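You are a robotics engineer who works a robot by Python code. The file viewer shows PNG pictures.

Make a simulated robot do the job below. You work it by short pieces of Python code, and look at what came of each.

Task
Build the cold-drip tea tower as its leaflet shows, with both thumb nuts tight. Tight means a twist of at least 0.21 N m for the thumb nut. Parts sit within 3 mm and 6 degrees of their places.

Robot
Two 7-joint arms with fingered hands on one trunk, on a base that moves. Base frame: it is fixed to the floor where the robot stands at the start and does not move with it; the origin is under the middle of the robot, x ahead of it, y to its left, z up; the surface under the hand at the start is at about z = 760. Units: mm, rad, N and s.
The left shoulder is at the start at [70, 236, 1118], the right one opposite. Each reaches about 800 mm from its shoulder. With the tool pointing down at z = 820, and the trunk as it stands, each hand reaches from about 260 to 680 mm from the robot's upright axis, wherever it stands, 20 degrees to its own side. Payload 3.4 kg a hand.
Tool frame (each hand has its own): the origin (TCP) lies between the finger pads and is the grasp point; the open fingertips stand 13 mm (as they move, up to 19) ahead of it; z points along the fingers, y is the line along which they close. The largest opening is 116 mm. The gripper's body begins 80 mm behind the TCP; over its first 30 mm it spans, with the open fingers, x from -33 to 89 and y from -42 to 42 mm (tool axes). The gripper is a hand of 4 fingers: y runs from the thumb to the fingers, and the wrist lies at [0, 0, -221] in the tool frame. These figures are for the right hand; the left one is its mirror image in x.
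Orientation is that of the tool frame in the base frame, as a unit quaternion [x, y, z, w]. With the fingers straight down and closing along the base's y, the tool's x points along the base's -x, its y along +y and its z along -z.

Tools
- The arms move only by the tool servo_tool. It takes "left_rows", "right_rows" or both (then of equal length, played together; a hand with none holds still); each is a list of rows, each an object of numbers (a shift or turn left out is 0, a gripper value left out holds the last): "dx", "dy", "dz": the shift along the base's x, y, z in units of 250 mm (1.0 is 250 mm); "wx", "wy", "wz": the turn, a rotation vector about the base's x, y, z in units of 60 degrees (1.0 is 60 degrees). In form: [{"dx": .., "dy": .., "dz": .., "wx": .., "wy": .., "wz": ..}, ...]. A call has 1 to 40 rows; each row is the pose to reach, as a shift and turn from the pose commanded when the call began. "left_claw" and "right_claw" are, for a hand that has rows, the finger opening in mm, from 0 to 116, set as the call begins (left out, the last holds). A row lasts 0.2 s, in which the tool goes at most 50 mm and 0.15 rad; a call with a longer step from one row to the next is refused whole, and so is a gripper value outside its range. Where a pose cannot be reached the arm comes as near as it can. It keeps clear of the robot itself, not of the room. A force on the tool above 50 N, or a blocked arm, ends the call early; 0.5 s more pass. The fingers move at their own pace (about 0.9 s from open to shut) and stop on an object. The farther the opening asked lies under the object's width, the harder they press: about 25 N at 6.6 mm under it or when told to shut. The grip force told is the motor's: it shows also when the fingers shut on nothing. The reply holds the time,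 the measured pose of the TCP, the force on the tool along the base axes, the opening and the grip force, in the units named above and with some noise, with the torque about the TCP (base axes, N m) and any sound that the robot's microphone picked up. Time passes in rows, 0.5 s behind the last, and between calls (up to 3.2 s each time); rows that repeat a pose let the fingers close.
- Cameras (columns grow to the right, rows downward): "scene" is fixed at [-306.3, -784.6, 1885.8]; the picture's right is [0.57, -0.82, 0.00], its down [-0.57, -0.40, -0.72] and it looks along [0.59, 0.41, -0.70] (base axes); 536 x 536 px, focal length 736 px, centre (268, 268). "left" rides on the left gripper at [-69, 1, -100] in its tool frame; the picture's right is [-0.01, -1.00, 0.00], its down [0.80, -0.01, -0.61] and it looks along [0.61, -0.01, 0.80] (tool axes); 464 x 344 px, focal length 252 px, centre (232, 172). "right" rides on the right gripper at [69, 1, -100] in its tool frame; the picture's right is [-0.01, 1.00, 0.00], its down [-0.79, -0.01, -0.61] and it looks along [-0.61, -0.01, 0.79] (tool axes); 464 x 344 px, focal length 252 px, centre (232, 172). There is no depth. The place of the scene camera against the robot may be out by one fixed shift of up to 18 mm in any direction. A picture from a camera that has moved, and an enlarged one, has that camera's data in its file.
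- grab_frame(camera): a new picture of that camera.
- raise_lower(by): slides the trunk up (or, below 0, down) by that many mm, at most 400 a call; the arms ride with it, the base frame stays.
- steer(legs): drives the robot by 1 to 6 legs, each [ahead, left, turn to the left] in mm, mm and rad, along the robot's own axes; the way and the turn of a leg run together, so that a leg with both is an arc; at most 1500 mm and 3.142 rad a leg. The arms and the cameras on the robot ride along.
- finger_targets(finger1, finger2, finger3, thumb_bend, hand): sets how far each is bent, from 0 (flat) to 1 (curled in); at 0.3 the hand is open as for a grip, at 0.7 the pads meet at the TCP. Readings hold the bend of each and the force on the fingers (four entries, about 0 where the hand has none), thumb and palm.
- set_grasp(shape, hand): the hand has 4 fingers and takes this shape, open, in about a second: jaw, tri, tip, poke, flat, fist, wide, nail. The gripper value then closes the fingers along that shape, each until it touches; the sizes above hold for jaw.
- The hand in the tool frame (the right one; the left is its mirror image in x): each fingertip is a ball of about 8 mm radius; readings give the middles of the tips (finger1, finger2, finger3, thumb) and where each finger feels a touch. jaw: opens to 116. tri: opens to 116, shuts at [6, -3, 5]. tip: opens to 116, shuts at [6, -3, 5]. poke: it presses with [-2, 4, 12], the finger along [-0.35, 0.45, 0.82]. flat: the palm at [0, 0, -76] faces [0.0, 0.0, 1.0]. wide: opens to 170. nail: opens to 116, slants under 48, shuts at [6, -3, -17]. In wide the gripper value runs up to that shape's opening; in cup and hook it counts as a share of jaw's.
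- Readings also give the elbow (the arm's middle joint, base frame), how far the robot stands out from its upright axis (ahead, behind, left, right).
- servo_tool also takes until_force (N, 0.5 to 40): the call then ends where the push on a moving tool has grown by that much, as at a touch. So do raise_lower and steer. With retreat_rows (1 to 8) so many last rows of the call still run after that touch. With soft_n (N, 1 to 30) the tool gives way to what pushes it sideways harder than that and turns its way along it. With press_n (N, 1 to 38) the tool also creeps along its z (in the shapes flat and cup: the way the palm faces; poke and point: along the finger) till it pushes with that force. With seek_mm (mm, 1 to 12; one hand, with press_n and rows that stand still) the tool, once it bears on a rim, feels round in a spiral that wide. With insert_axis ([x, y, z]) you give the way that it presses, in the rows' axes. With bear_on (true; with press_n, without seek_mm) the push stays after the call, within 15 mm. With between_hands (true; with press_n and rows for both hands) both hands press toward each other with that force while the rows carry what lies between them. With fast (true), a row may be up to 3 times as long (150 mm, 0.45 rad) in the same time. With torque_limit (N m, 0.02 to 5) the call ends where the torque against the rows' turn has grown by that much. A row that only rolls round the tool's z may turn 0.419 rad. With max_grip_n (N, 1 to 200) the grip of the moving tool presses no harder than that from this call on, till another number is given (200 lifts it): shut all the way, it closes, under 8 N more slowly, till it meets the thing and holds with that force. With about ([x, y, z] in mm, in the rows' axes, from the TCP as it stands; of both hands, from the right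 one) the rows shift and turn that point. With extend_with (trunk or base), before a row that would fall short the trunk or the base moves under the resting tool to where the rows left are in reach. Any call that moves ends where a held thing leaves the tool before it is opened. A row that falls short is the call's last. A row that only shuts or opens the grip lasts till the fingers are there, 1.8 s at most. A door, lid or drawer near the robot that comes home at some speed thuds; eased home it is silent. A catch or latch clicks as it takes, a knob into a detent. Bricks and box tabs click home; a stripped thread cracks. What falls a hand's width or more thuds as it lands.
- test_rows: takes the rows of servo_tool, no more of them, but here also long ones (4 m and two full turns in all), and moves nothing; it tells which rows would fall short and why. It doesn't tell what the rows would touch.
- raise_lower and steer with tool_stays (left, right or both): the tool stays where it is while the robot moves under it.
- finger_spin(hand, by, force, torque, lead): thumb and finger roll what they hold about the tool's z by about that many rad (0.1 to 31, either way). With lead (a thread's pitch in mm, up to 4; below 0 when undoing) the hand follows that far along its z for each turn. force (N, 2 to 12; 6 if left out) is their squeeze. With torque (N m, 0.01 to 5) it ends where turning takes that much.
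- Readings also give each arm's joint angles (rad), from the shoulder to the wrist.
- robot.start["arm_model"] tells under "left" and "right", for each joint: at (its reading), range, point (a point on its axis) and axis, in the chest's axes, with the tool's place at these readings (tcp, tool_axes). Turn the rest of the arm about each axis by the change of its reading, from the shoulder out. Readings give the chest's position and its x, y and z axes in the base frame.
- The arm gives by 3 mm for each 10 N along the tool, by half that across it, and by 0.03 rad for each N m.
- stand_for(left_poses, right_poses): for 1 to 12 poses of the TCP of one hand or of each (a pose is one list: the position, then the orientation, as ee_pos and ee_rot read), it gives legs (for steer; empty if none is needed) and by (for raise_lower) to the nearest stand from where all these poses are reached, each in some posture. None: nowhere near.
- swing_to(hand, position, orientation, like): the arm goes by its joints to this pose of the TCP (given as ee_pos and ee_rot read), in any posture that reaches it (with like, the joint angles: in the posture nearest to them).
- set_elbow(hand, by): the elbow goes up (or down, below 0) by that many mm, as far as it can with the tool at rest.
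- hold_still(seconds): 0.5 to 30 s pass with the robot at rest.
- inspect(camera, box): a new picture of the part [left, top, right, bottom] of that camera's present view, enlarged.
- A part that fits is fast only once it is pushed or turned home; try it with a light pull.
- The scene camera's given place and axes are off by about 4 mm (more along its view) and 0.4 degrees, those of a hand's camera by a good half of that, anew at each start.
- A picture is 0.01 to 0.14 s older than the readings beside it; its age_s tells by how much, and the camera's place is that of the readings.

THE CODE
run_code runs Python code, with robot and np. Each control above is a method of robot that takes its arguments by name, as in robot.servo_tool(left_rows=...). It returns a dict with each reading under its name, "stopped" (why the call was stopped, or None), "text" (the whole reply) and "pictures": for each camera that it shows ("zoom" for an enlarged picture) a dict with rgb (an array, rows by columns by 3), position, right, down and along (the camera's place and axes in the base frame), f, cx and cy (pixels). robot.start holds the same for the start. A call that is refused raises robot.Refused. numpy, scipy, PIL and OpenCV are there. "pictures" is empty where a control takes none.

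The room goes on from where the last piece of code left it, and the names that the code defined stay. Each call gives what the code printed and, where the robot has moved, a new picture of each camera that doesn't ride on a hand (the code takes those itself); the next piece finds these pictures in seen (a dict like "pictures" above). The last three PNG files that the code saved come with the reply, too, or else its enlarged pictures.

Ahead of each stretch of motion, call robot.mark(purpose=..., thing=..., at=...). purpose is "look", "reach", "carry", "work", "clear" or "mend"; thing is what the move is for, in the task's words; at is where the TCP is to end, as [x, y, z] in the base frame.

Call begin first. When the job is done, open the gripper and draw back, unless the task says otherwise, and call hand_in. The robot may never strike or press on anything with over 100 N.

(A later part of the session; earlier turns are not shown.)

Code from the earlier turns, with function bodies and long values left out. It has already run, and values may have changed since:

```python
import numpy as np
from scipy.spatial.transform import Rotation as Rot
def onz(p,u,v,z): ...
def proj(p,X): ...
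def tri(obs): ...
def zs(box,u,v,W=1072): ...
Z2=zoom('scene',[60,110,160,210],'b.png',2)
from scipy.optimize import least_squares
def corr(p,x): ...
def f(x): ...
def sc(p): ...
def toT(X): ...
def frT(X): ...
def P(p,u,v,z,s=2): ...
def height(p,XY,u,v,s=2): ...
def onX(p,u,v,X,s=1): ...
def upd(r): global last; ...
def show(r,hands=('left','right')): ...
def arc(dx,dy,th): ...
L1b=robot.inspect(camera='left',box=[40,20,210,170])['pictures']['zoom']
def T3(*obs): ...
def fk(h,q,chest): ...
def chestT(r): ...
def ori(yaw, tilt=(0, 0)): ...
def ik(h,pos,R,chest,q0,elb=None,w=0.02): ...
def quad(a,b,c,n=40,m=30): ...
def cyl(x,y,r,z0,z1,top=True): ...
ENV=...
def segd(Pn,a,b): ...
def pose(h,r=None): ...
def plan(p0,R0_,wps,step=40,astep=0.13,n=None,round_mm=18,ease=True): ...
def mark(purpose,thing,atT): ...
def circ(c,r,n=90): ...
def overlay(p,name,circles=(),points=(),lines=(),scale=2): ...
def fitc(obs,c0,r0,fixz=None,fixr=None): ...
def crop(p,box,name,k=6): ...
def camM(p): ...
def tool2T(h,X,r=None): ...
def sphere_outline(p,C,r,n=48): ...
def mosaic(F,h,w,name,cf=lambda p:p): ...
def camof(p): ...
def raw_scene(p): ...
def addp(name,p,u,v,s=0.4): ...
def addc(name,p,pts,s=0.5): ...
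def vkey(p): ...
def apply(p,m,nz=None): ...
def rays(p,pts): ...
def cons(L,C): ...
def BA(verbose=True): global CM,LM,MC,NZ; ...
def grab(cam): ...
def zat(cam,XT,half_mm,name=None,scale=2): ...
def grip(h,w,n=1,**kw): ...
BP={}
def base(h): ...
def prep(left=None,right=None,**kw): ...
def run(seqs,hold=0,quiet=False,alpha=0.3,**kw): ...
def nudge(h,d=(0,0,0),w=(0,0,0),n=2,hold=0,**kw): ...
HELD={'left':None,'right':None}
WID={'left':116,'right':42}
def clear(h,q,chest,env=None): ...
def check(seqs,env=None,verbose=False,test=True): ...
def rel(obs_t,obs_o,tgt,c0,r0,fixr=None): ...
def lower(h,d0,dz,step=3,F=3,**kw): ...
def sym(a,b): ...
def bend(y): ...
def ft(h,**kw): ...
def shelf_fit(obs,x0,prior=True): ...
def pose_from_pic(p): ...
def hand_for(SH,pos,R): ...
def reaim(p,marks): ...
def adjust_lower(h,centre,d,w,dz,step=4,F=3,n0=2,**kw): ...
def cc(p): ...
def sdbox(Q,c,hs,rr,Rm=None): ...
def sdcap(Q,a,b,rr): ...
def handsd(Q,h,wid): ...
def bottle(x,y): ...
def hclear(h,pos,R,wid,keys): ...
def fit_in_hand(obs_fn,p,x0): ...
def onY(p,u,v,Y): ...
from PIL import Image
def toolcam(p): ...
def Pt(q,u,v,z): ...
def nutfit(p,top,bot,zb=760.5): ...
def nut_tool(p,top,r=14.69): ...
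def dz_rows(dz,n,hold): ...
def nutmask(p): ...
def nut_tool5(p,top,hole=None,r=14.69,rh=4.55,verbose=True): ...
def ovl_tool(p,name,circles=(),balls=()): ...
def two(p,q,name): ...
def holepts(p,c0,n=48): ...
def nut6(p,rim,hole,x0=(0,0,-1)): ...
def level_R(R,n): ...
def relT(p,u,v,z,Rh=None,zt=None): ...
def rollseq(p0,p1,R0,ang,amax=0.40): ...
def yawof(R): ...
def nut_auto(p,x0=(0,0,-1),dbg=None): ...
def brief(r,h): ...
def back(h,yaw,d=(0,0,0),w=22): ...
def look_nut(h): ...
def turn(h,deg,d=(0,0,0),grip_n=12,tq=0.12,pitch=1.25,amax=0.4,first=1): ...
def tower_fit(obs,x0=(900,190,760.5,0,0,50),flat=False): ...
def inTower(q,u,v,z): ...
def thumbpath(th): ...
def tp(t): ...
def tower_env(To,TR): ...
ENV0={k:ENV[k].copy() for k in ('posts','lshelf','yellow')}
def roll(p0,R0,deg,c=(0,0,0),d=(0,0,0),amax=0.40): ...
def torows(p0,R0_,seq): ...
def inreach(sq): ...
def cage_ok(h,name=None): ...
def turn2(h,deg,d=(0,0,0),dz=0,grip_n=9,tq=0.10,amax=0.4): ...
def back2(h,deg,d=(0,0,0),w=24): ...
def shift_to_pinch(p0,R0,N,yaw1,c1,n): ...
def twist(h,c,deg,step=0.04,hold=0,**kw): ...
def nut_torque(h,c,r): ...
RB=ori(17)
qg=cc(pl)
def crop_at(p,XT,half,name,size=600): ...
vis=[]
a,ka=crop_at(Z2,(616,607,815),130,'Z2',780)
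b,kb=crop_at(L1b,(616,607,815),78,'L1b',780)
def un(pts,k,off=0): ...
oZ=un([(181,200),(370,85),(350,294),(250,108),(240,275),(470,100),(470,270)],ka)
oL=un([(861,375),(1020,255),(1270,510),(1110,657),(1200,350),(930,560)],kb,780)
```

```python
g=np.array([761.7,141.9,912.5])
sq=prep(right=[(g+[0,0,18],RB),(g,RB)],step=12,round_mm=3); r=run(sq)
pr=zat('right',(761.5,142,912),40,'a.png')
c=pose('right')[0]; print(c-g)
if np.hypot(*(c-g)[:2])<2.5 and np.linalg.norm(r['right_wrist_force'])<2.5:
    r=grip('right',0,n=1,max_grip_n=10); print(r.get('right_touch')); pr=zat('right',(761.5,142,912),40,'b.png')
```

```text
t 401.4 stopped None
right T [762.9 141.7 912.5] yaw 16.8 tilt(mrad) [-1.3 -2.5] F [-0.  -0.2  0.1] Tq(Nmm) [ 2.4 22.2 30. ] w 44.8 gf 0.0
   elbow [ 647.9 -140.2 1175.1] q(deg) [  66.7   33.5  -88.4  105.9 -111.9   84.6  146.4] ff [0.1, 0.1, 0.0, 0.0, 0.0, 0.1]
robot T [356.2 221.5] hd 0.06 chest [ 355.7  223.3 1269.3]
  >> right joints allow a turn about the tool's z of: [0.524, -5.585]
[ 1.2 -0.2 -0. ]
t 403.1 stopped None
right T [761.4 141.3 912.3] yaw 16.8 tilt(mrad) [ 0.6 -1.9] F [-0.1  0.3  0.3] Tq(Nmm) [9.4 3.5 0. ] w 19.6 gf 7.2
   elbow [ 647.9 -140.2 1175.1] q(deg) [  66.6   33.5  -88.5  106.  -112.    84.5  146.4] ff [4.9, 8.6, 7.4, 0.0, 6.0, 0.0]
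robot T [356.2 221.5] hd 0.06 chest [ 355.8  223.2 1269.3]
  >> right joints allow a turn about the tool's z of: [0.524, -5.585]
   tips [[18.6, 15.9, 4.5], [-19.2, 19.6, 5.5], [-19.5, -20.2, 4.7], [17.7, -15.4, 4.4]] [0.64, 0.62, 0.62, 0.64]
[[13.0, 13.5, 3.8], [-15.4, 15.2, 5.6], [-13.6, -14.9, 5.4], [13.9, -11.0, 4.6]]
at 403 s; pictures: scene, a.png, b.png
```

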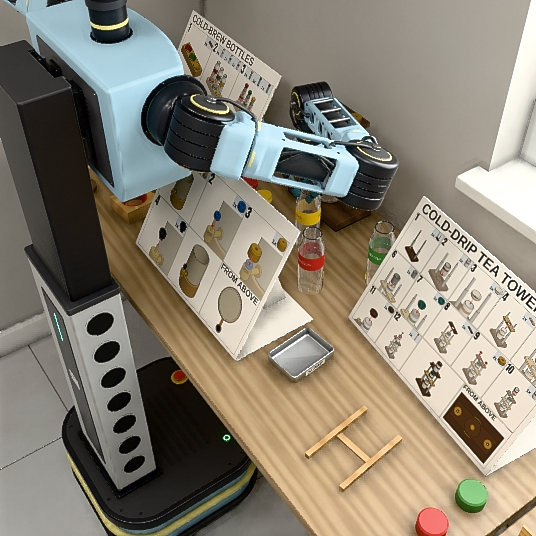

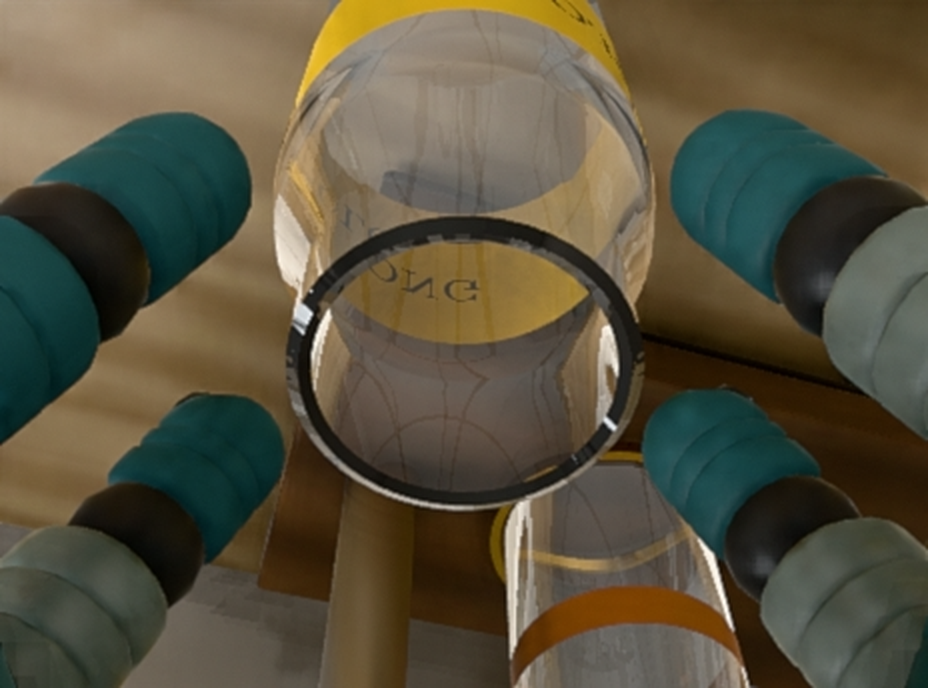

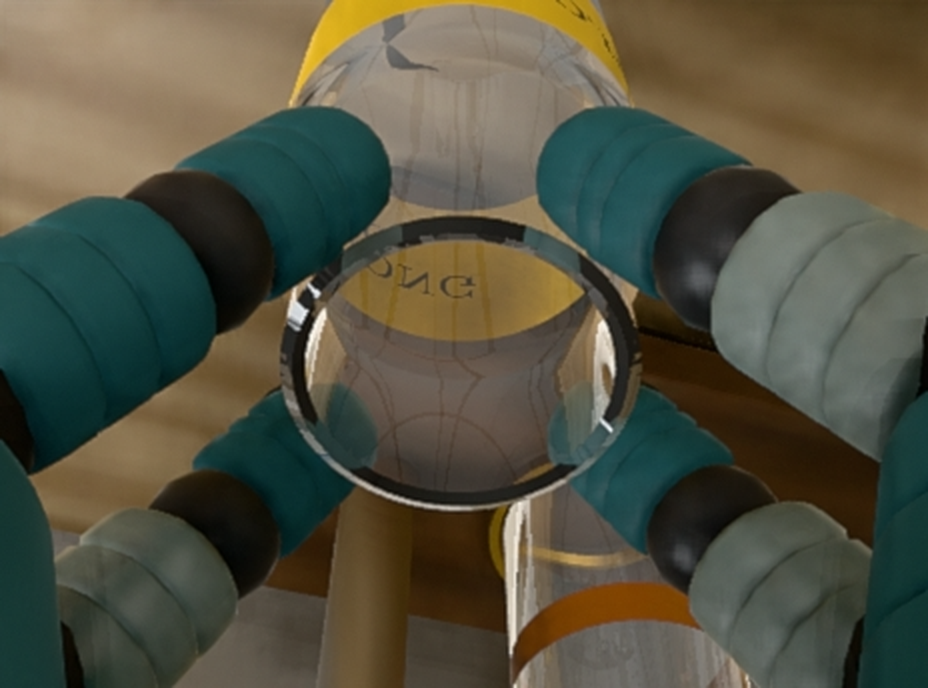

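```python
p0,R0=base('right'); print(p0)
d=np.array([28.9,30.7,0]); R1=Rot.from_euler('z',25,degrees=True)*R0
mark('mend','yellow bottle',p0+d)
sq=prep(right=[(p0+[0,0,9],R0),(p0+d+[0,0,9],R1),(p0+d+[0,0,4],R1)],step=9,round_mm=3,astep=0.08); print(len(sq['right'])); assert inreach(sq)
r=run(sq,right_claw=0,max_grip_n=10)
if not r['stopped'] and min(r['right_finger forces'][1:3])>3:
    r=lower('right',(0,0),7,step=1.5,F=2.2)
pr=zat('right',(790,172,912),40,'a.png'); pS=zat('scene',(790,172,830),90,'b.png')
```

```text
[762.  141.8 912.5]
10
t 405.5 stopped None
right T [791.7 171.3 918. ] yaw 42.0 tilt(mrad) [-1.7 -1. ] F [ 0.2 -0.2 -1.1] Tq(Nmm) [-28.1 -10.5   0. ] w 19.4 gf 10.1
   elbow [ 665.7 -107.3 1180.2] q(deg) [  69.8   25.8  -89.2   96.1 -109.1   84.   119.7] ff [7.9, 10.6, 10.0, 0.0, 6.8, 0.0]
robot T [356.2 221.5] hd 0.06 chest [ 356.1  223.4 1269.3]
  >> right joints allow a turn about the tool's z of: [1.396, -5.061]
t 407.3 stopped stopped in row 5 (right hand): the force on the tool changed by as much as was asked; the commanded pose now lies on the row's line, as far along as the tool got
right T [790.9 172.6 913.1] yaw 41.8 tilt(mrad) [0. 0.] F [-0.3 -0.1 -0.9] Tq(Nmm) [18.7  7.  20. ] w 19.5 gf 10.4
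   elbow [ 665.2 -105.9 1179.4] q(deg) [  69.3   25.5  -89.5   95.5 -109.6   83.4  119.4] ff [8.2, 10.9, 10.4, 0.0, 7.1, 0.0]
robot T [356.2 221.5] hd 0.06 chest [ 356.1  223.4 1269.3]
  >> right joints allow a turn about the tool's z of: [1.396, -5.061]
  >> stopped in row 5 (right hand): the force on the tool changed by as much as was asked; the commanded pose now lies on the row's line, as far along as the tool got
at 407 s; pictures: scene, a.png, b.png
```

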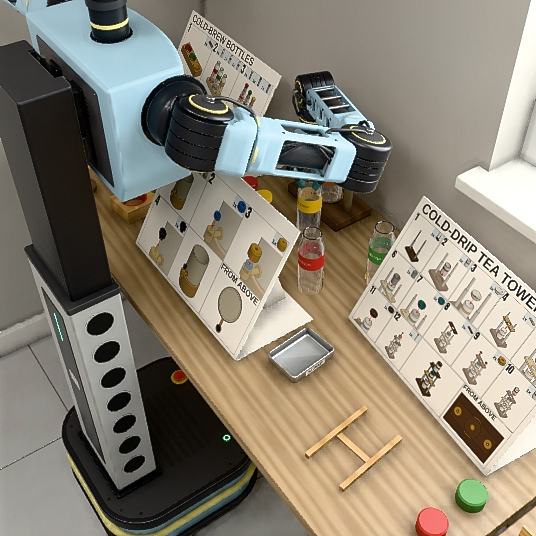

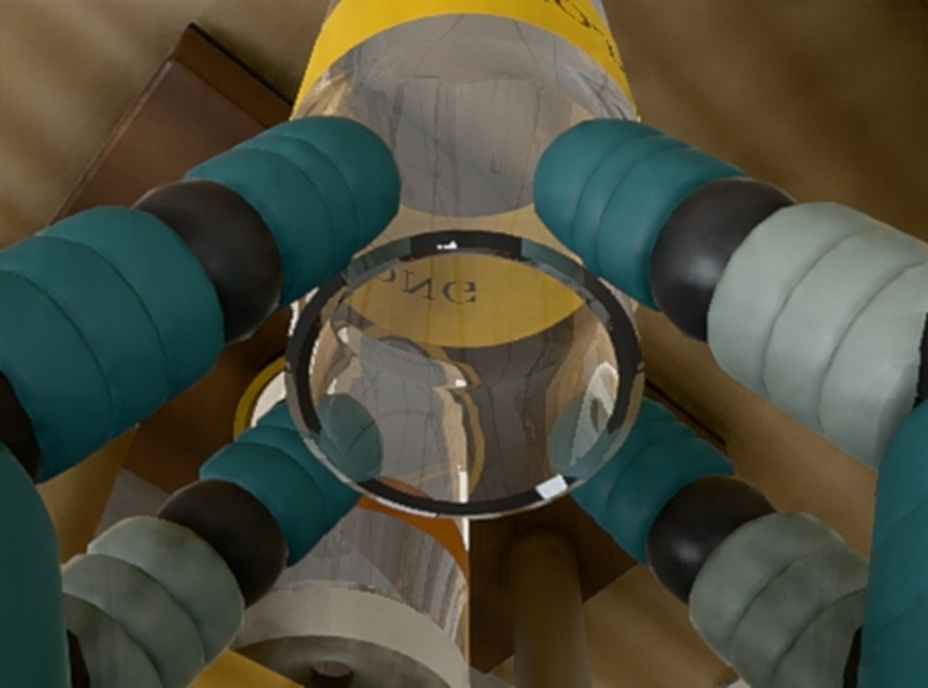

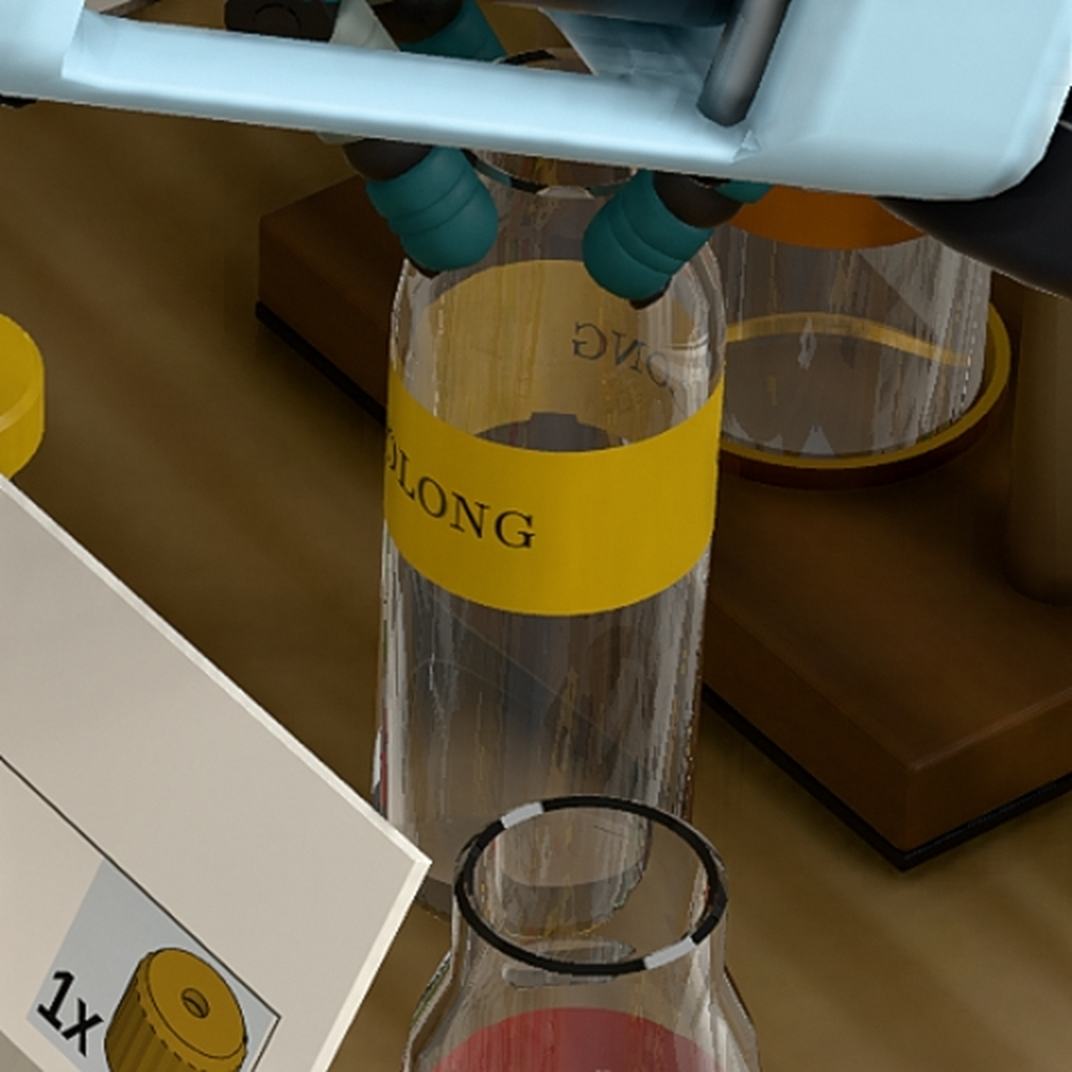

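```python
mark('clear','yellow bottle',(760,-20,1115))
r=upd(robot.servo_tool(right_rows=[{}]*2,right_claw=46)); BP.pop('right',None); print(r['right_fingertips'],r['right_finger forces'])
ENV['yellow']=ENV0['yellow']; WID['right']=46; WID['left']=72
p0,R0=pose('right'); G=np.array([616.0,606.5,839.0]); RG=ori(122)
sr_=plan(p0,R0,[(p0+[0,0,45],R0),((770,90,1045),ori(55)),((760,-20,1115),ori(70))],step=36,round_mm=10)
sl_=plan(*base('left'),[(G+[0,0,35],RG),(G,RG)],step=14,round_mm=4)
n=max(len(sr_),len(sl_)); sq={'left':[base('left')]*(n-len(sl_))+sl_,'right':sr_+[sr_[-1]]*(n-len(sr_))}; check(sq)
mark('reach','blue glass',G)
assert inreach(sq); r=run(sq)
pl=zat('left',(616,606.5,845),55,'a.png'); pA=zat('right',(892,222,950),150,'b.png')
```

```text
[[19.4, 31.3, 3.8], [-19.7, 32.1, 4.5], [-19.2, -31.8, 5.4], [18.0, -30.1, 4.2]] [0.1, 0.0, 0.0, 0.0, 0.0, 0.0]
left 11 rows; min clear [((37, 'f191', 'rack'), 10, np.float64(0.0)), ((39, 'f191', 'rack'), 9, np.float64(0.0)), ((40, 'cam', 'urn'), 6, np.float64(0.0))] max err 0.0 end q [  62.   95. -109.  125. -119.   52.   72.] elbow [ 423.  735. 1258.]
right 11 rows; min clear [((7, 'f191', 'yellow'), 0, np.float64(0.0)), ((18, 'kn-19-1', 'posts'), 2, np.float64(0.0)), ((21, 'kn-19-1', 'posts'), 1, np.float64(0.0))] max err 0.0 end q [ 85.  65. -72. 119. -85. 103.  75.] elbow [ 568. -246. 1266.]
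test: ['every row is in reach']
t 411.5 stopped None
left T [615.7 602.7 839.6] yaw 122.3 tilt(mrad) [ 0.6 -4.4] F [ 0.2 -0.2  0.6] Tq(Nmm) [-19.8  24.6   0. ] w 71.2 gf 0.0
   elbow [ 419.7  734.5 1259.6] q(deg) [  61.1   94.8 -107.9  125.1 -119.3   51.7   72.3] ff [0.0, 0.0, 0.1, 0.1, 0.0, 0.1]
right T [ 759.2  -21.4 1115.6] yaw 70.1 tilt(mrad) [-4.2 -1.4] F [-1.   0.1 -0.1] Tq(Nmm) [ 35.1  -8.3 -10. ] w 47.1 gf 0.0
   elbow [ 566.7 -249.6 1264.2] q(deg) [ 84.3  64.5 -70.9 119.5 -85.2 103.3  75.1] ff [0.1, 0.0, 0.0, 0.1, 0.0, 0.0]
robot T [356.2 221.5] hd 0.06 chest [ 355.8  224.3 1270.1]
  >> left joints allow a turn about the tool's z of: [4.189, -1.745]
  >> right joints allow a turn about the tool's z of: [1.571, -4.189]
at 411 s; pictures: scene, a.png, b.png
```

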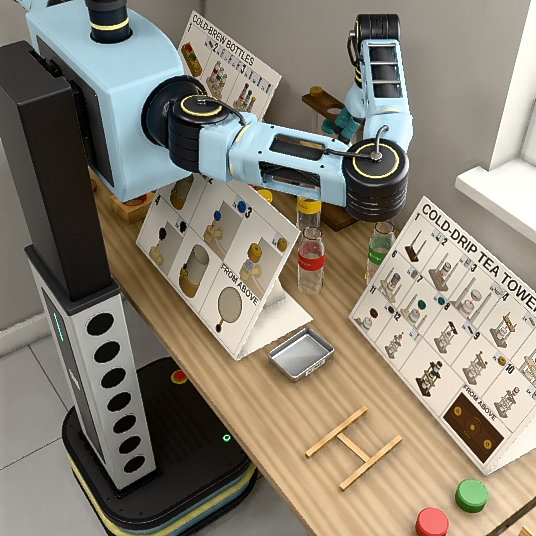

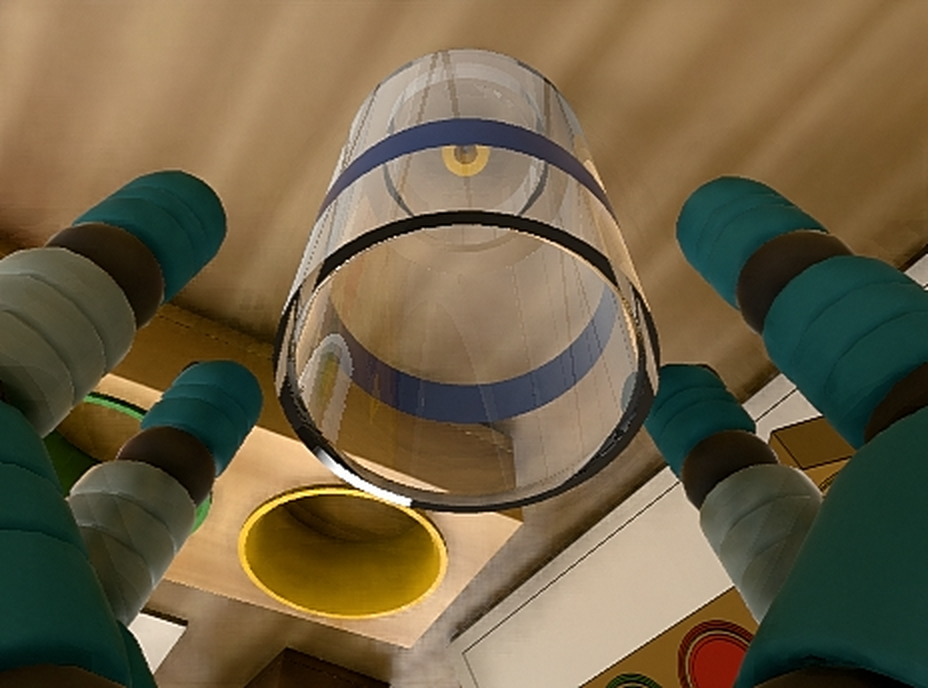

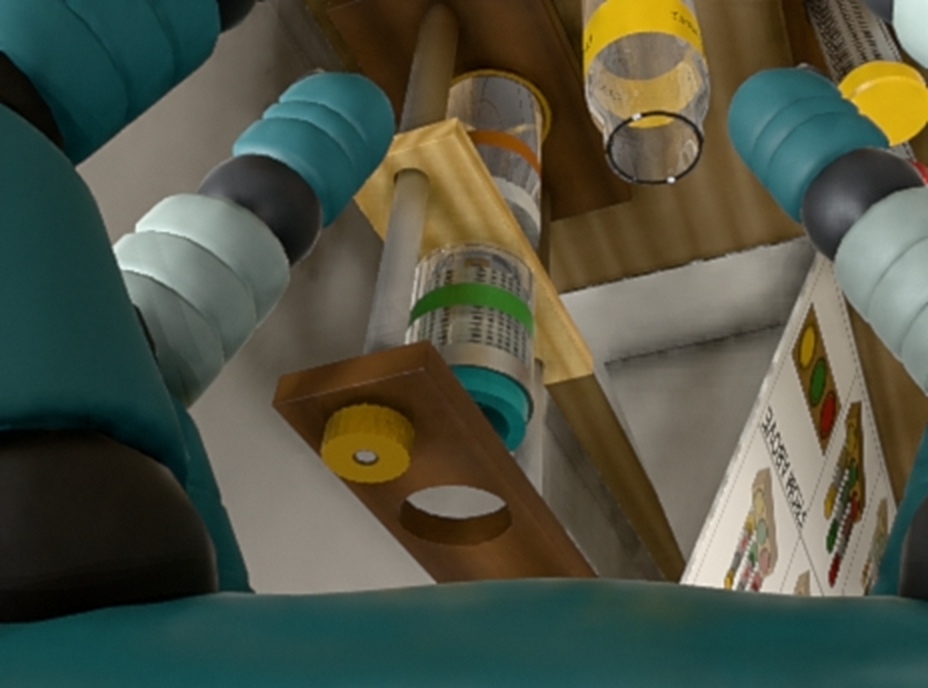

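```python
def circ_tool(p,pts,r,x0=(0,0,-14)):
    q=toolcam(p); s=least_squares(lambda x:[np.hypot(*(Pt(q,u,v,x[2])[:2]-x[:2]))-r for u,v in pts],x0); print('circle in tool',s.x.round(2).tolist(),'rms %.2f'%np.sqrt(np.mean(s.fun**2))); return s.x
c=circ_tool(pl,[(273,362),(661,365),(467,210),(467,514)],29.1); d=pose('left')[1].apply(c); print(d)
r=nudge('left',(d[0]*0.65,d[1]*0.65,0),n=2,left_claw=62)
r=grip('left',0,n=1,max_grip_n=11); print(r.get('left_touch'))
pl=zat('left',(616,606.5,835),50,'a.png')
```

```text
circle in tool [-0.67, -2.55, -13.43] rms 0.00
[ 1.8  2.  13.4]
t 412.6 stopped None
left T [616.3 603.9 838.8] yaw 122.3 tilt(mrad) [ 1.3 -2.5] F [-0.3  0.8 -0.8] Tq(Nmm) [  8.3  35.1 -10. ] w 61.0 gf 0.2
   elbow [ 422.   733.8 1261.4] q(deg) [  61.1   94.6 -107.8  124.7 -119.    51.6   72. ] ff [0.1, 0.0, 0.0, 0.0, 0.0, 0.0]
robot T [356.2 221.5] hd 0.06 chest [ 355.6  224.2 1270.1]
  >> left joints allow a turn about the tool's z of: [4.189, -1.745]
t 413.9 stopped None
left T [616.4 604.1 838.4] yaw 122.3 tilt(mrad) [ 0.6 -4.4] F [-0.4  0.4 -0.2] Tq(Nmm) [  7.  -18.7 -10. ] w 42.3 gf 10.8
   elbow [ 422.   733.8 1261.4] q(deg) [  61.1   94.5 -107.8  124.6 -119.    51.5   72. ] ff [9.7, 8.8, 7.4, 0.1, 10.2, 0.1]
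robot T [356.2 221.5] hd 0.06 chest [ 355.9  224.4 1270.1]
  >> left joints allow a turn about the tool's z of: [4.189, -1.745]
   tips [[-19.5, 30.9, 4.9], [18.5, 29.5, 3.0], [19.0, -28.4, 3.3], [-18.8, -29.1, 4.9]] [0.55, 0.56, 0.56, 0.55]
[[-16.9, 25.4, 5.6], [16.2, 24.0, 4.0], [15.7, -24.3, 3.5], [-17.1, -23.4, 4.4]]
at 414 s; pictures: scene, a.png
```

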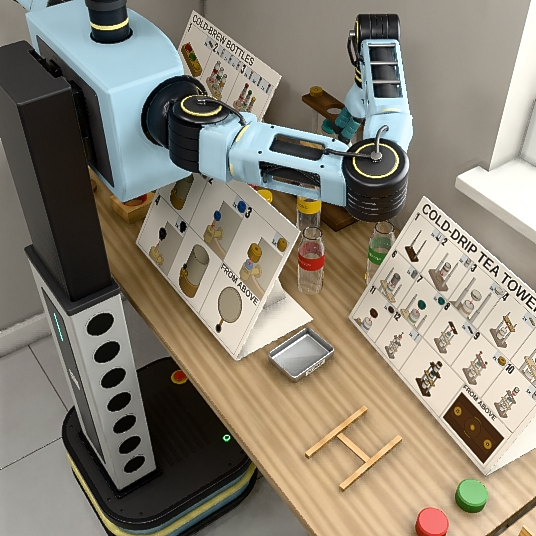

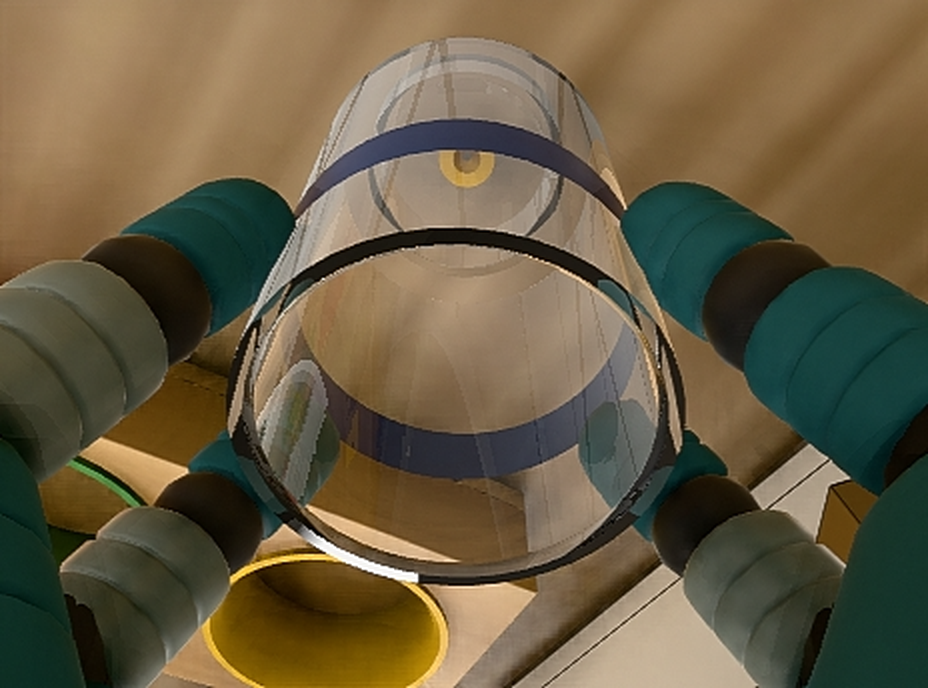

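```python
c=circ_tool(pl,[(227,405),(687,408),(457,228),(457,585)],29.1)
p0,R0=base('left'); HC=np.array([892.4,222.4,1026.6]); HELD['left']=[((0,0,10),(0,0,40),30),((0,0,58),(0,0,59),21)]; WID['left']=43
hov=HC+[0,0,11+78]
sq=prep(left=[(p0+[2,-1,70],RG),((635,592,980),RG),((675,555,1080),RG),((790,300,1135),RG),(hov+[-8,5,12],RG),(hov,RG)],step=40,round_mm=14); check(sq)
mark('carry','blue glass',HC+[0,0,66])
assert inreach(sq); r=run(sq,left_claw=0,max_grip_n=11)
pl=zat('left',tool2T('left',(0,0,45)),62,'a.png'); pA=zat('right',HC+[0,0,12],48,'b.png'); pS=zat('scene',HC+[0,0,30],70,'c.png')
```

```text
circle in tool [-0.6, 0.21, -14.46] rms 0.06
left 19 rows; min clear [((9, 'held1', 'posts'), 18, np.float64(0.0)), ((16, 'held1', 'posts'), 17, np.float64(0.0)), ((22, 'held1', 'posts'), 16, np.float64(0.0))] max err 0.0 end q [ 94.   4. -83.  59. -90.  99.  87.] elbow [ 697.  452. 1292.]
test: ['every row is in reach']
t 419.3 stopped None
left T [ 891.5  223.7 1114.2] yaw 122.0 tilt(mrad) [ 3.8 -1.3] F [-0.2  0.2 -0.1] Tq(Nmm) [  7.  -18.7 -20. ] w 41.8 gf 11.6
   elbow [ 698.3  457.9 1291.4] q(deg) [ 92.4   5.7 -81.7  62.1 -92.1  98.4  88.1] ff [10.3, 9.8, 10.0, 0.1, 11.1, 0.0]
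robot T [356.2 221.5] hd 0.06 chest [ 356.1  221.8 1277.1]
  >> left joints allow a turn about the tool's z of: [4.538, -1.396]
at 419 s; pictures: scene, a.png, b.png, c.png
```

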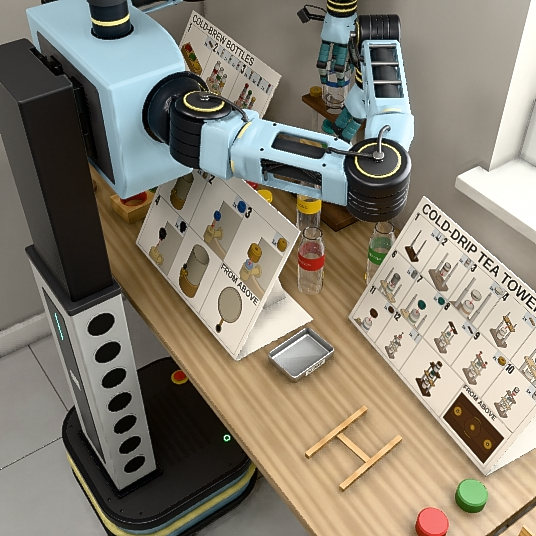

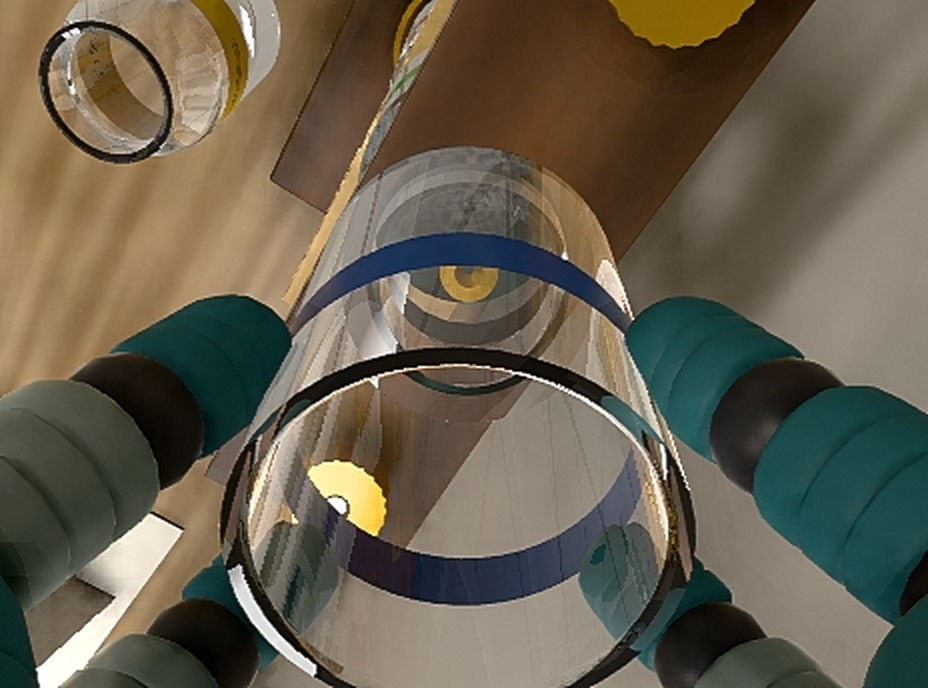

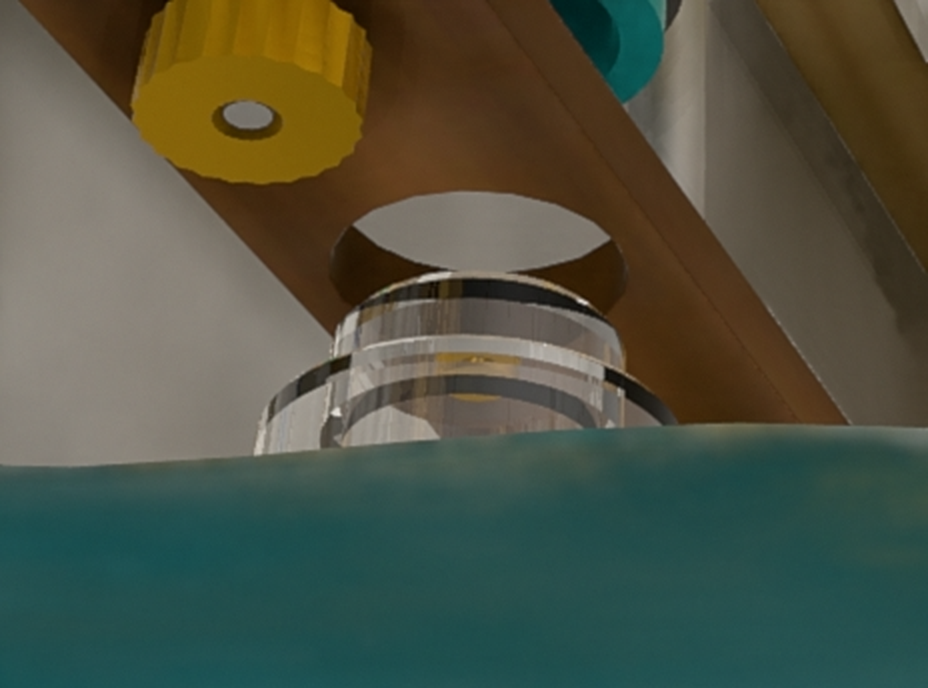

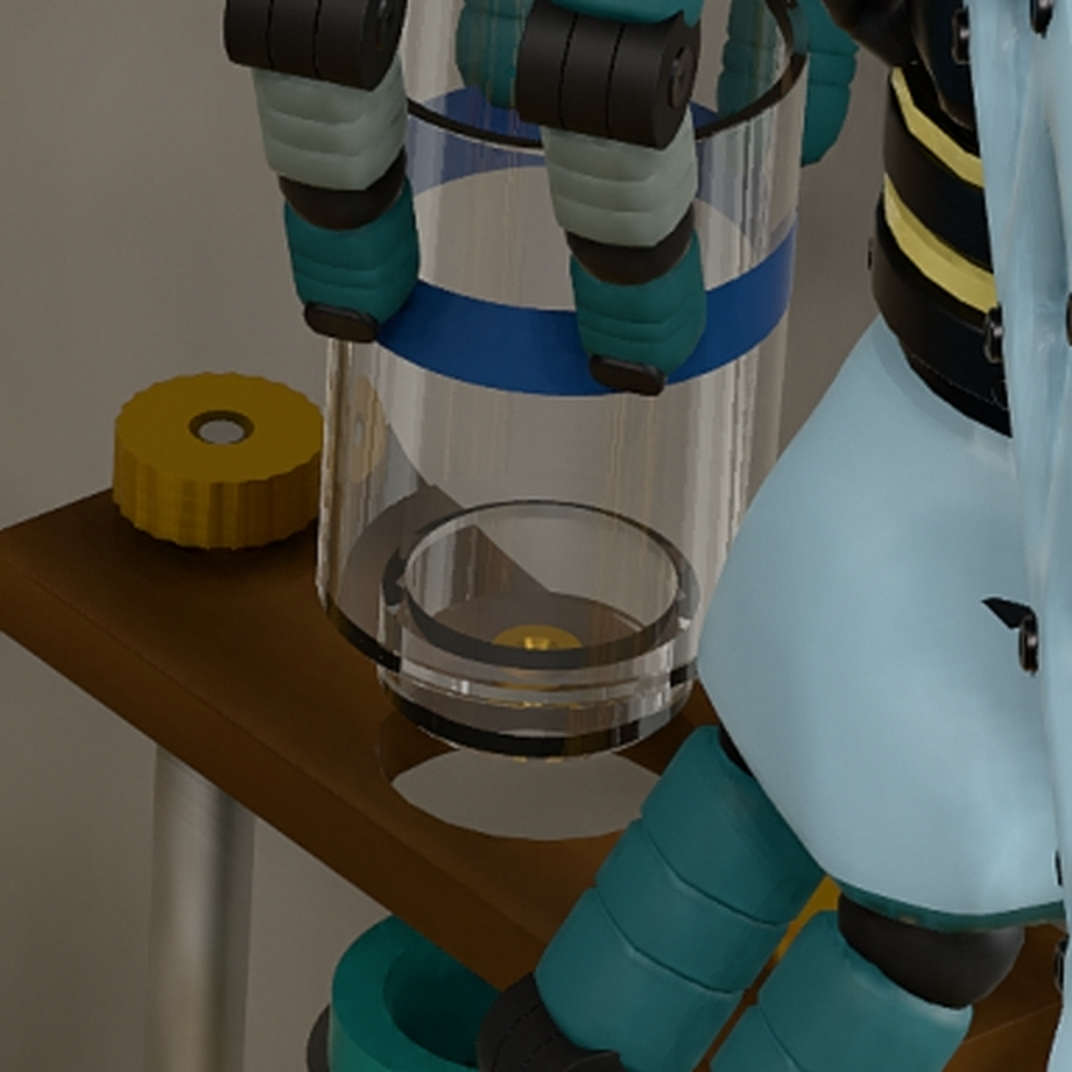

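```python
pN=zat('left',(892.6,290,1042),26,'a.png')
c=circ_tool(pl,[(220,535),(694,537),(457,348),(250,430),(660,430)],29.1)
qt=toolcam(pl); seat=Pt(qt,467,275,c[2]+88.5); print('seat in tool',seat)
foot=c+(seat-c)*93/88.5; print('foot',foot,'rel',pose('left')[1].apply(foot))
print('edges',[relT(pl,u,v,1026.6).round(1).tolist() for u,v in [(812,0),(621,255),(460,0),(372,160)]])
```

```text
circle in tool [-0.83, 0.2, -14.53] rms 0.31
seat in tool [-3.1 -0.4 74. ]
foot [-3.2 -0.5 78.5] rel [ -1.    2.9 -78.5]
edges [[27.4, 76.4, -87.6], [27.6, 20.1, -87.6], [-27.1, 41.6, -87.6], [-27.4, 8.2, -87.6]]
at 419 s; pictures: a.png
```

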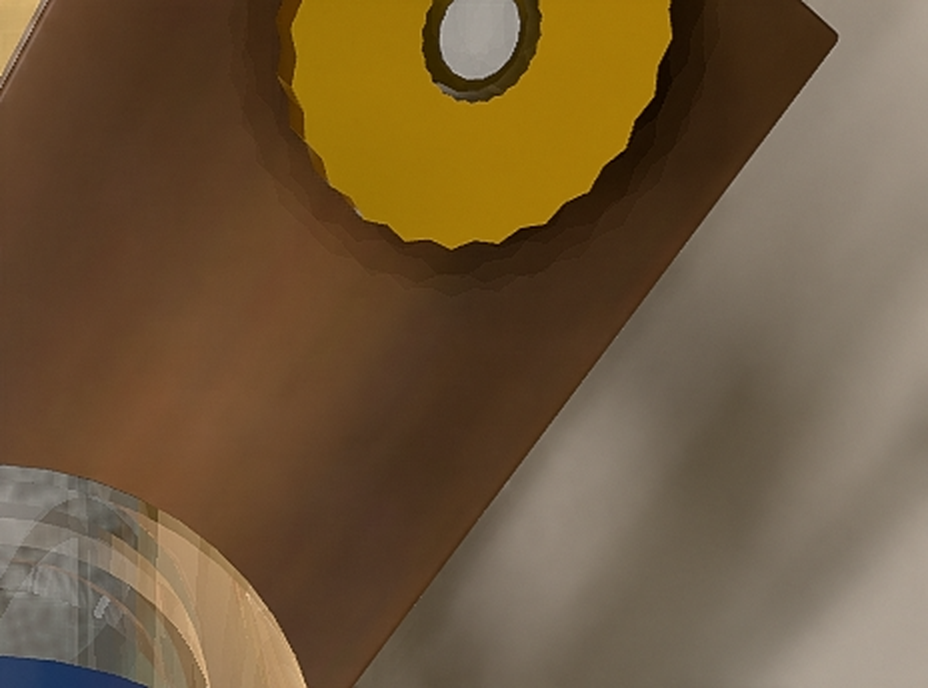

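```python
nutrel=relT(pN,479,35,1041.6); cor=relT(pN,839,38,1026.6); print(nutrel,cor,'hole rel',nutrel[:2]+[0,-67.8],cor[:2]-[27.7,84.3])
for hb in (79,81,83): print(hb,Pt(qt,467,147,c[2]+hb)+[29.1,0,0])
qa,qs=cc(pA),cc(pS)
x=rel([(pA,[(329,268),(629,268),(480,191),(380,209),(580,214)]),(pS,[(376,745),(540,841),(400,795),(460,830)])],
      [(pA,[(475,271),(400,283),(560,287),(345,315),(610,322)]),(pS,[(535,760),(450,747),(620,747),(395,715)])],(*HC,21.4),(892,222,1037),20)
```

```text
[ -0.   68.8 -72.6] [ 27.9  85.2 -87.6] hole rel [-0.  1.] [0.2 0.9]
79 [-0.9 -0.3 64.5]
81 [-0.5 -0.3 66.5]
83 [ 0.  -0.3 68.5]
circle [893.0, 224.22, 1026.6, 21.4] rms 0.12
circle [892.32, 223.14, 1026.6, 21.4] rms 0.17
circle [894.55, 228.22, 1034.13, 20.04] rms 0.15
offset from target [2.15, 5.82, 7.53]
at 419 s; pictures: none, as the robot has not moved
```

```python
r=lower('left',(0,0.2),26,step=2.5,F=3)
pA=zat('right',HC+[0,0,8],48,'b.png'); pS=zat('scene',HC+[0,0,30],70,'c.png')
```

```text
t 422.6 stopped stopped in row 11 (left hand): the force on the tool changed by as much as was asked; the commanded pose now lies on the row's line, as far along as the tool got
left T [ 894.2  223.5 1091.4] yaw 122.0 tilt(mrad) [ 3.8 -1.3] F [-0.2 -0.8 -0.3] Tq(Nmm) [  0.   0. -10.] w 41.8 gf 10.7
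   elbow [ 699.2  458.1 1283. ] q(deg) [ 90.3   6.  -82.9  62.6 -93.2  96.2  88.2] ff [10.3, 10.6, 10.8, 0.0, 11.9, 0.0]
robot T [356.2 221.5] hd 0.06 chest [ 356.1  221.8 1277.1]
  >> left joints allow a turn about the tool's z of: [4.538, -1.396]
  >> stopped in row 11 (left hand): the force on the tool changed by as much as was asked; the commanded pose now lies on the row's line, as far along as the tool got
at 423 s; pictures: scene, b.png, c.png
```

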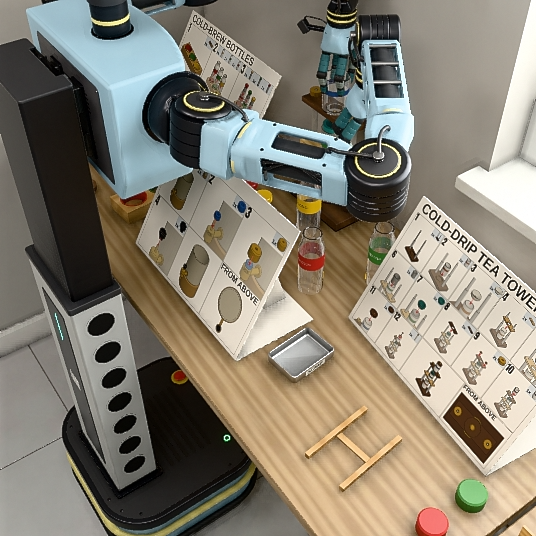

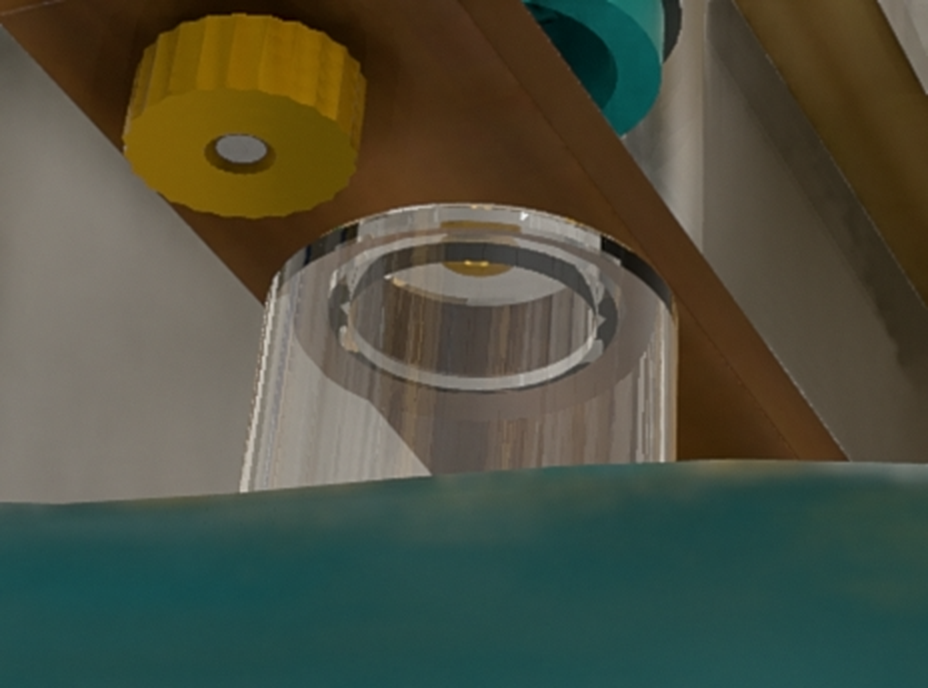

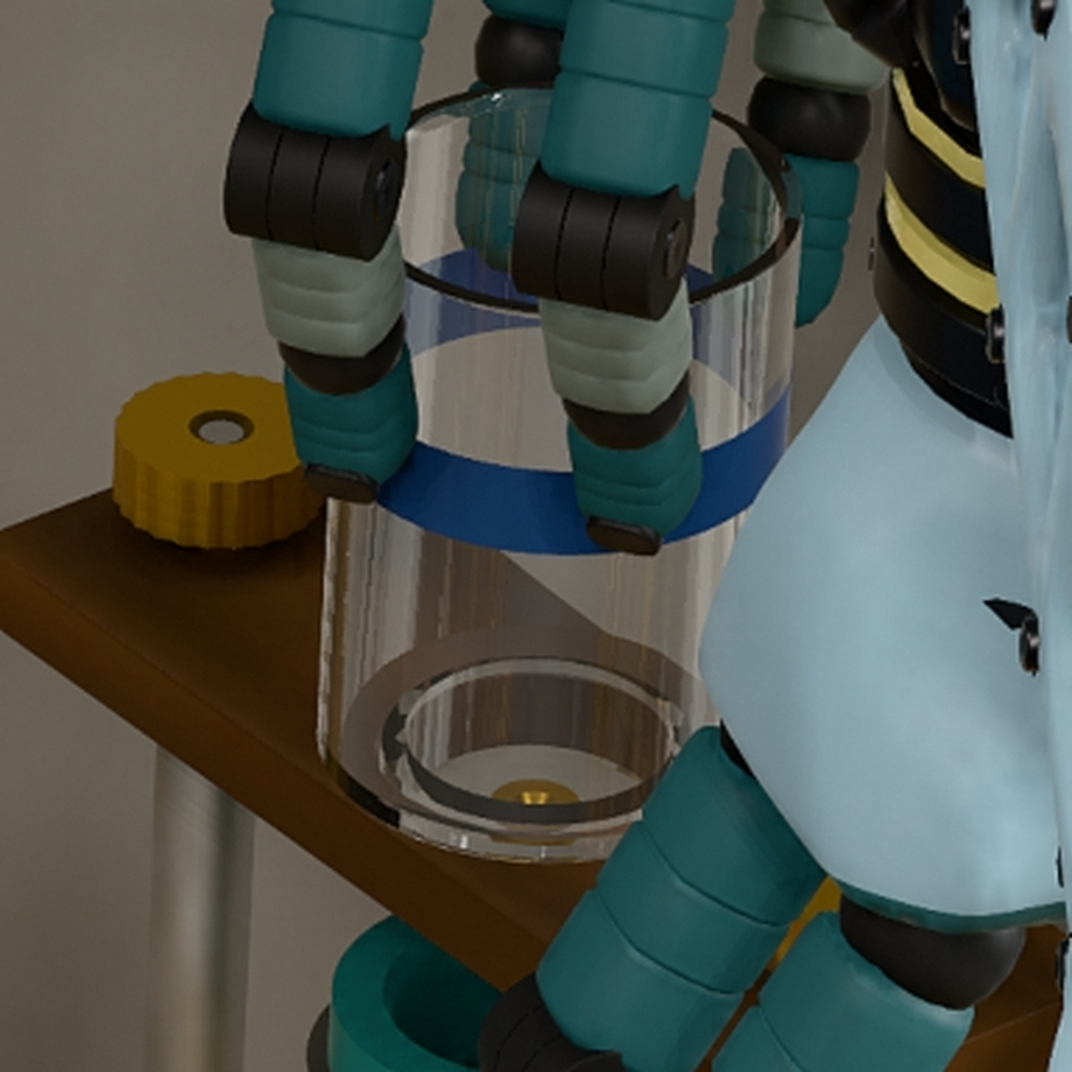

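```python
mark('clear','blue glass',(892,222,1140))
r=upd(robot.servo_tool(left_rows=[{}]*2,left_claw=74)); BP.clear(); print(r['left_fingertips'],r['left_finger forces'])
HELD['left']=[]; WID['left']=74
a=np.linspace(0,2*np.pi,24,endpoint=False); ENV['blue']=np.array([(HC[0]+29*np.cos(t),HC[1]+29*np.sin(t),z) for t in a for z in np.arange(1030,1107,7.6)])
p0,R0=pose('left')
sq=prep(left=[(p0+[0,0,48],RG),((790,380,1135),RG),((680,580,1070),RG),((600,620,905),RG),((470,620,845),RG),((426,617,822),RG)],step=42,round_mm=14); check(sq,verbose=True)
```

```text
[[-18.7, 45.2, 4.8], [19.3, 44.9, 4.9], [18.8, -45.1, 5.4], [-18.9, -45.6, 4.1]] [0.0, 0.0, 0.0, 0.0, 0.0, 0.0]
0 [ 893.9  223.5 1111.3] [ 92.   5. -82.  62. -92.  98.  88.] [ 701.  456. 1290.] [(9, 'f191', 'blue'), (10, 'f-191', 'blue'), (13, 'f-19-1', 'blue')] 0.0
1 [ 886.7  234.4 1137.7] [ 94.   8. -80.  65. -90. 101.  89.] [ 700.  469. 1301.] [(22, 'f191', 'blue'), (23, 'f19-1', 'blue'), (28, 'f-191', 'blue')] 0.0
2 [ 865.6  266.1 1138.3] [ 93.  17. -79.  77. -89. 102.  93.] [ 696.  511. 1297.] [(29, 'f191', 'blue'), (30, 'f19-1', 'blue'), (52, 'f-19-1', 'blue')] 0.0
3 [ 843.6  299.2 1137.4] [ 92.  25. -79.  88. -88. 103.  95.] [ 685.  551. 1292.] [(53, 'f19-1', 'blue'), (53, 'f191', 'blue'), (74, 'kn19-1', 'wall')] 0.0
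4 [ 821.7  332.3 1136.4] [ 92.  34. -78.  98. -87. 103.  97.] [ 669.  587. 1288.] [(85, 'f19-1', 'blue'), (87, 'f191', 'blue'), (96, 'kn19-1', 'wall')] 0.0
5 [ 799.8  365.4 1135.3] [ 91.  42. -76. 106. -85. 103.  97.] [ 649.  620. 1285.] [(113, 'f19-1', 'bottleleaf'), (115, 'f19-1', 'posts'), (117, 'f-19-1', 'bottleleaf')] 0.0
6 [ 779.8  398.7 1128.8] [ 89.  50. -76. 113. -85. 103.  96.] [ 623.  651. 1281.] [(111, 'f19-1', 'bottleleaf'), (124, 'f-19-1', 'bottleleaf'), (135, 'f19-1', 'posts')] 0.0
7 [ 761.3  432.1 1118.1] [ 88.  59. -76. 119. -85. 101.  93.] [ 592.  678. 1277.] [(114, 'f19-1', 'bottleleaf'), (129, 'f-19-1', 'bottleleaf'), (140, 'kn19-1', 'bottleleaf')] 0.0
8 [ 742.9  465.6 1107.2] [ 86.  68. -76. 124. -85. 100.  89.] [ 556.  700. 1275.] [(121, 'f19-1', 'bottleleaf'), (138, 'f-19-1', 'bottleleaf'), (142, 'kn19-1', 'bottleleaf')] 0.0
9 [ 724.5  499.1 1096.3] [ 85.  77. -76. 128. -85.  98.  84.] [ 517.  718. 1275.] [(131, 'f19-1', 'bottleleaf'), (146, 'kn19-1', 'bottleleaf'), (148, 'f-19-1', 'bottleleaf')] 0.0
10 [ 706.1  532.6 1085.4] [ 84.  86. -77. 131. -86.  95.  78.] [ 475.  729. 1277.] [(141, 'f19-1', 'bottleleaf'), (152, 'kn19-1', 'bottleleaf'), (156, 'f191', 'urnleaf')] 0.0
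11 [ 687.7  565.5 1074. ] [ 82.  94. -78. 133. -87.  92.  71.] [ 433.  733. 1281.] [(152, 'f19-1', 'bottleleaf'), (161, 'kn19-1', 'bottleleaf'), (166, 'f-19-1', 'urn')] 0.0
12 [ 670.1  584.7 1049.5] [ 80. 101. -82. 135. -90.  88.  66.] [ 403.  732. 1284.] [(137, 'f-19-1', 'urn'), (139, 'cam', 'urn'), (145, 'kn-19-1', 'urn')] 0.0
13 [ 653.2  593.4 1014.7] [ 77. 105. -87. 137. -95.  81.  64.] [ 385.  729. 1287.] [(103, 'cam', 'urn'), (114, 'brk', 'urn'), (118, 'kn-19-1', 'urn')] 0.0
14 [636.3 601.9 979.8] [  73.  107.  -92.  137. -100.   74.   63.] [ 373.  727. 1291.] [(69, 'cam', 'urn'), (80, 'brk', 'urn'), (98, 'kn-19-1', 'urn')] 0.0
15 [619.3 610.3 944.9] [  69.  109.  -98.  136. -106.   67.   62.] [ 368.  726. 1294.] [(42, 'cam', 'urn'), (52, 'brk', 'urn'), (82, 'kn-19-1', 'urn')] 0.0
16 [600.9 618.1 911.5] [  66.  109. -103.  135. -111.   60.   62.] [ 366.  725. 1295.] [(26, 'cam', 'urn'), (36, 'brk', 'urn'), (67, 'kn-19-1', 'urn')] 0.0
17 [569.1 620.  890.7] [  63.  112. -108.  136. -117.   54.   63.] [ 353.  722. 1302.] [(28, 'cam', 'urn'), (37, 'brk', 'urn'), (53, 'kn-19-1', 'urn')] 0.0
18 [533.  620.  874.1] [  61.  115. -114.  137. -124.   48.   65.] [ 340.  716. 1311.] [(40, 'cam', 'urn'), (47, 'kn-19-1', 'urn'), (49, 'brk', 'urn')] 0.0
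19 [497.  620.  857.4] [  59.  117. -121.  137. -133.   42.   67.] [ 330.  712. 1317.] [(49, 'kn-19-1', 'urn'), (53, 'f-19-1', 'urn'), (60, 'cam', 'urn')] 0.0
20 [461.2 619.3 840.3] [  59.  119. -130.  136. -142.   37.   70.] [ 320.  708. 1317.] [(56, 'f191', 'rack'), (60, 'kn-19-1', 'urn'), (64, 'f-19-1', 'urn')] 0.0
21 [436.5 617.7 827.5] [  61.  119. -137.  134. -149.   34.   73.] [ 313.  705. 1314.] [(56, 'f191', 'rack'), (71, 'kn-19-1', 'urn'), (75, 'f-19-1', 'urn')] 0.0
22 [426. 617. 822.] [  63.  120. -140.  134. -152.   33.   74.] [ 310.  704. 1312.] [(60, 'f191', 'rack'), (77, 'kn-19-1', 'urn'), (79, 'kn191', 'rack')] 0.0
left 23 rows; min clear [((9, 'f191', 'blue'), 0, np.float64(0.0)), ((22, 'f191', 'blue'), 1, np.float64(0.0)), ((26, 'cam', 'urn'), 16, np.float64(0.0))] max err 0.0 end q [  63.  120. -140.  134. -152.   33.   74.] elbow [ 310.  704. 1312.]
test: ['every row is in reach']
at 424 s; pictures: scene
```

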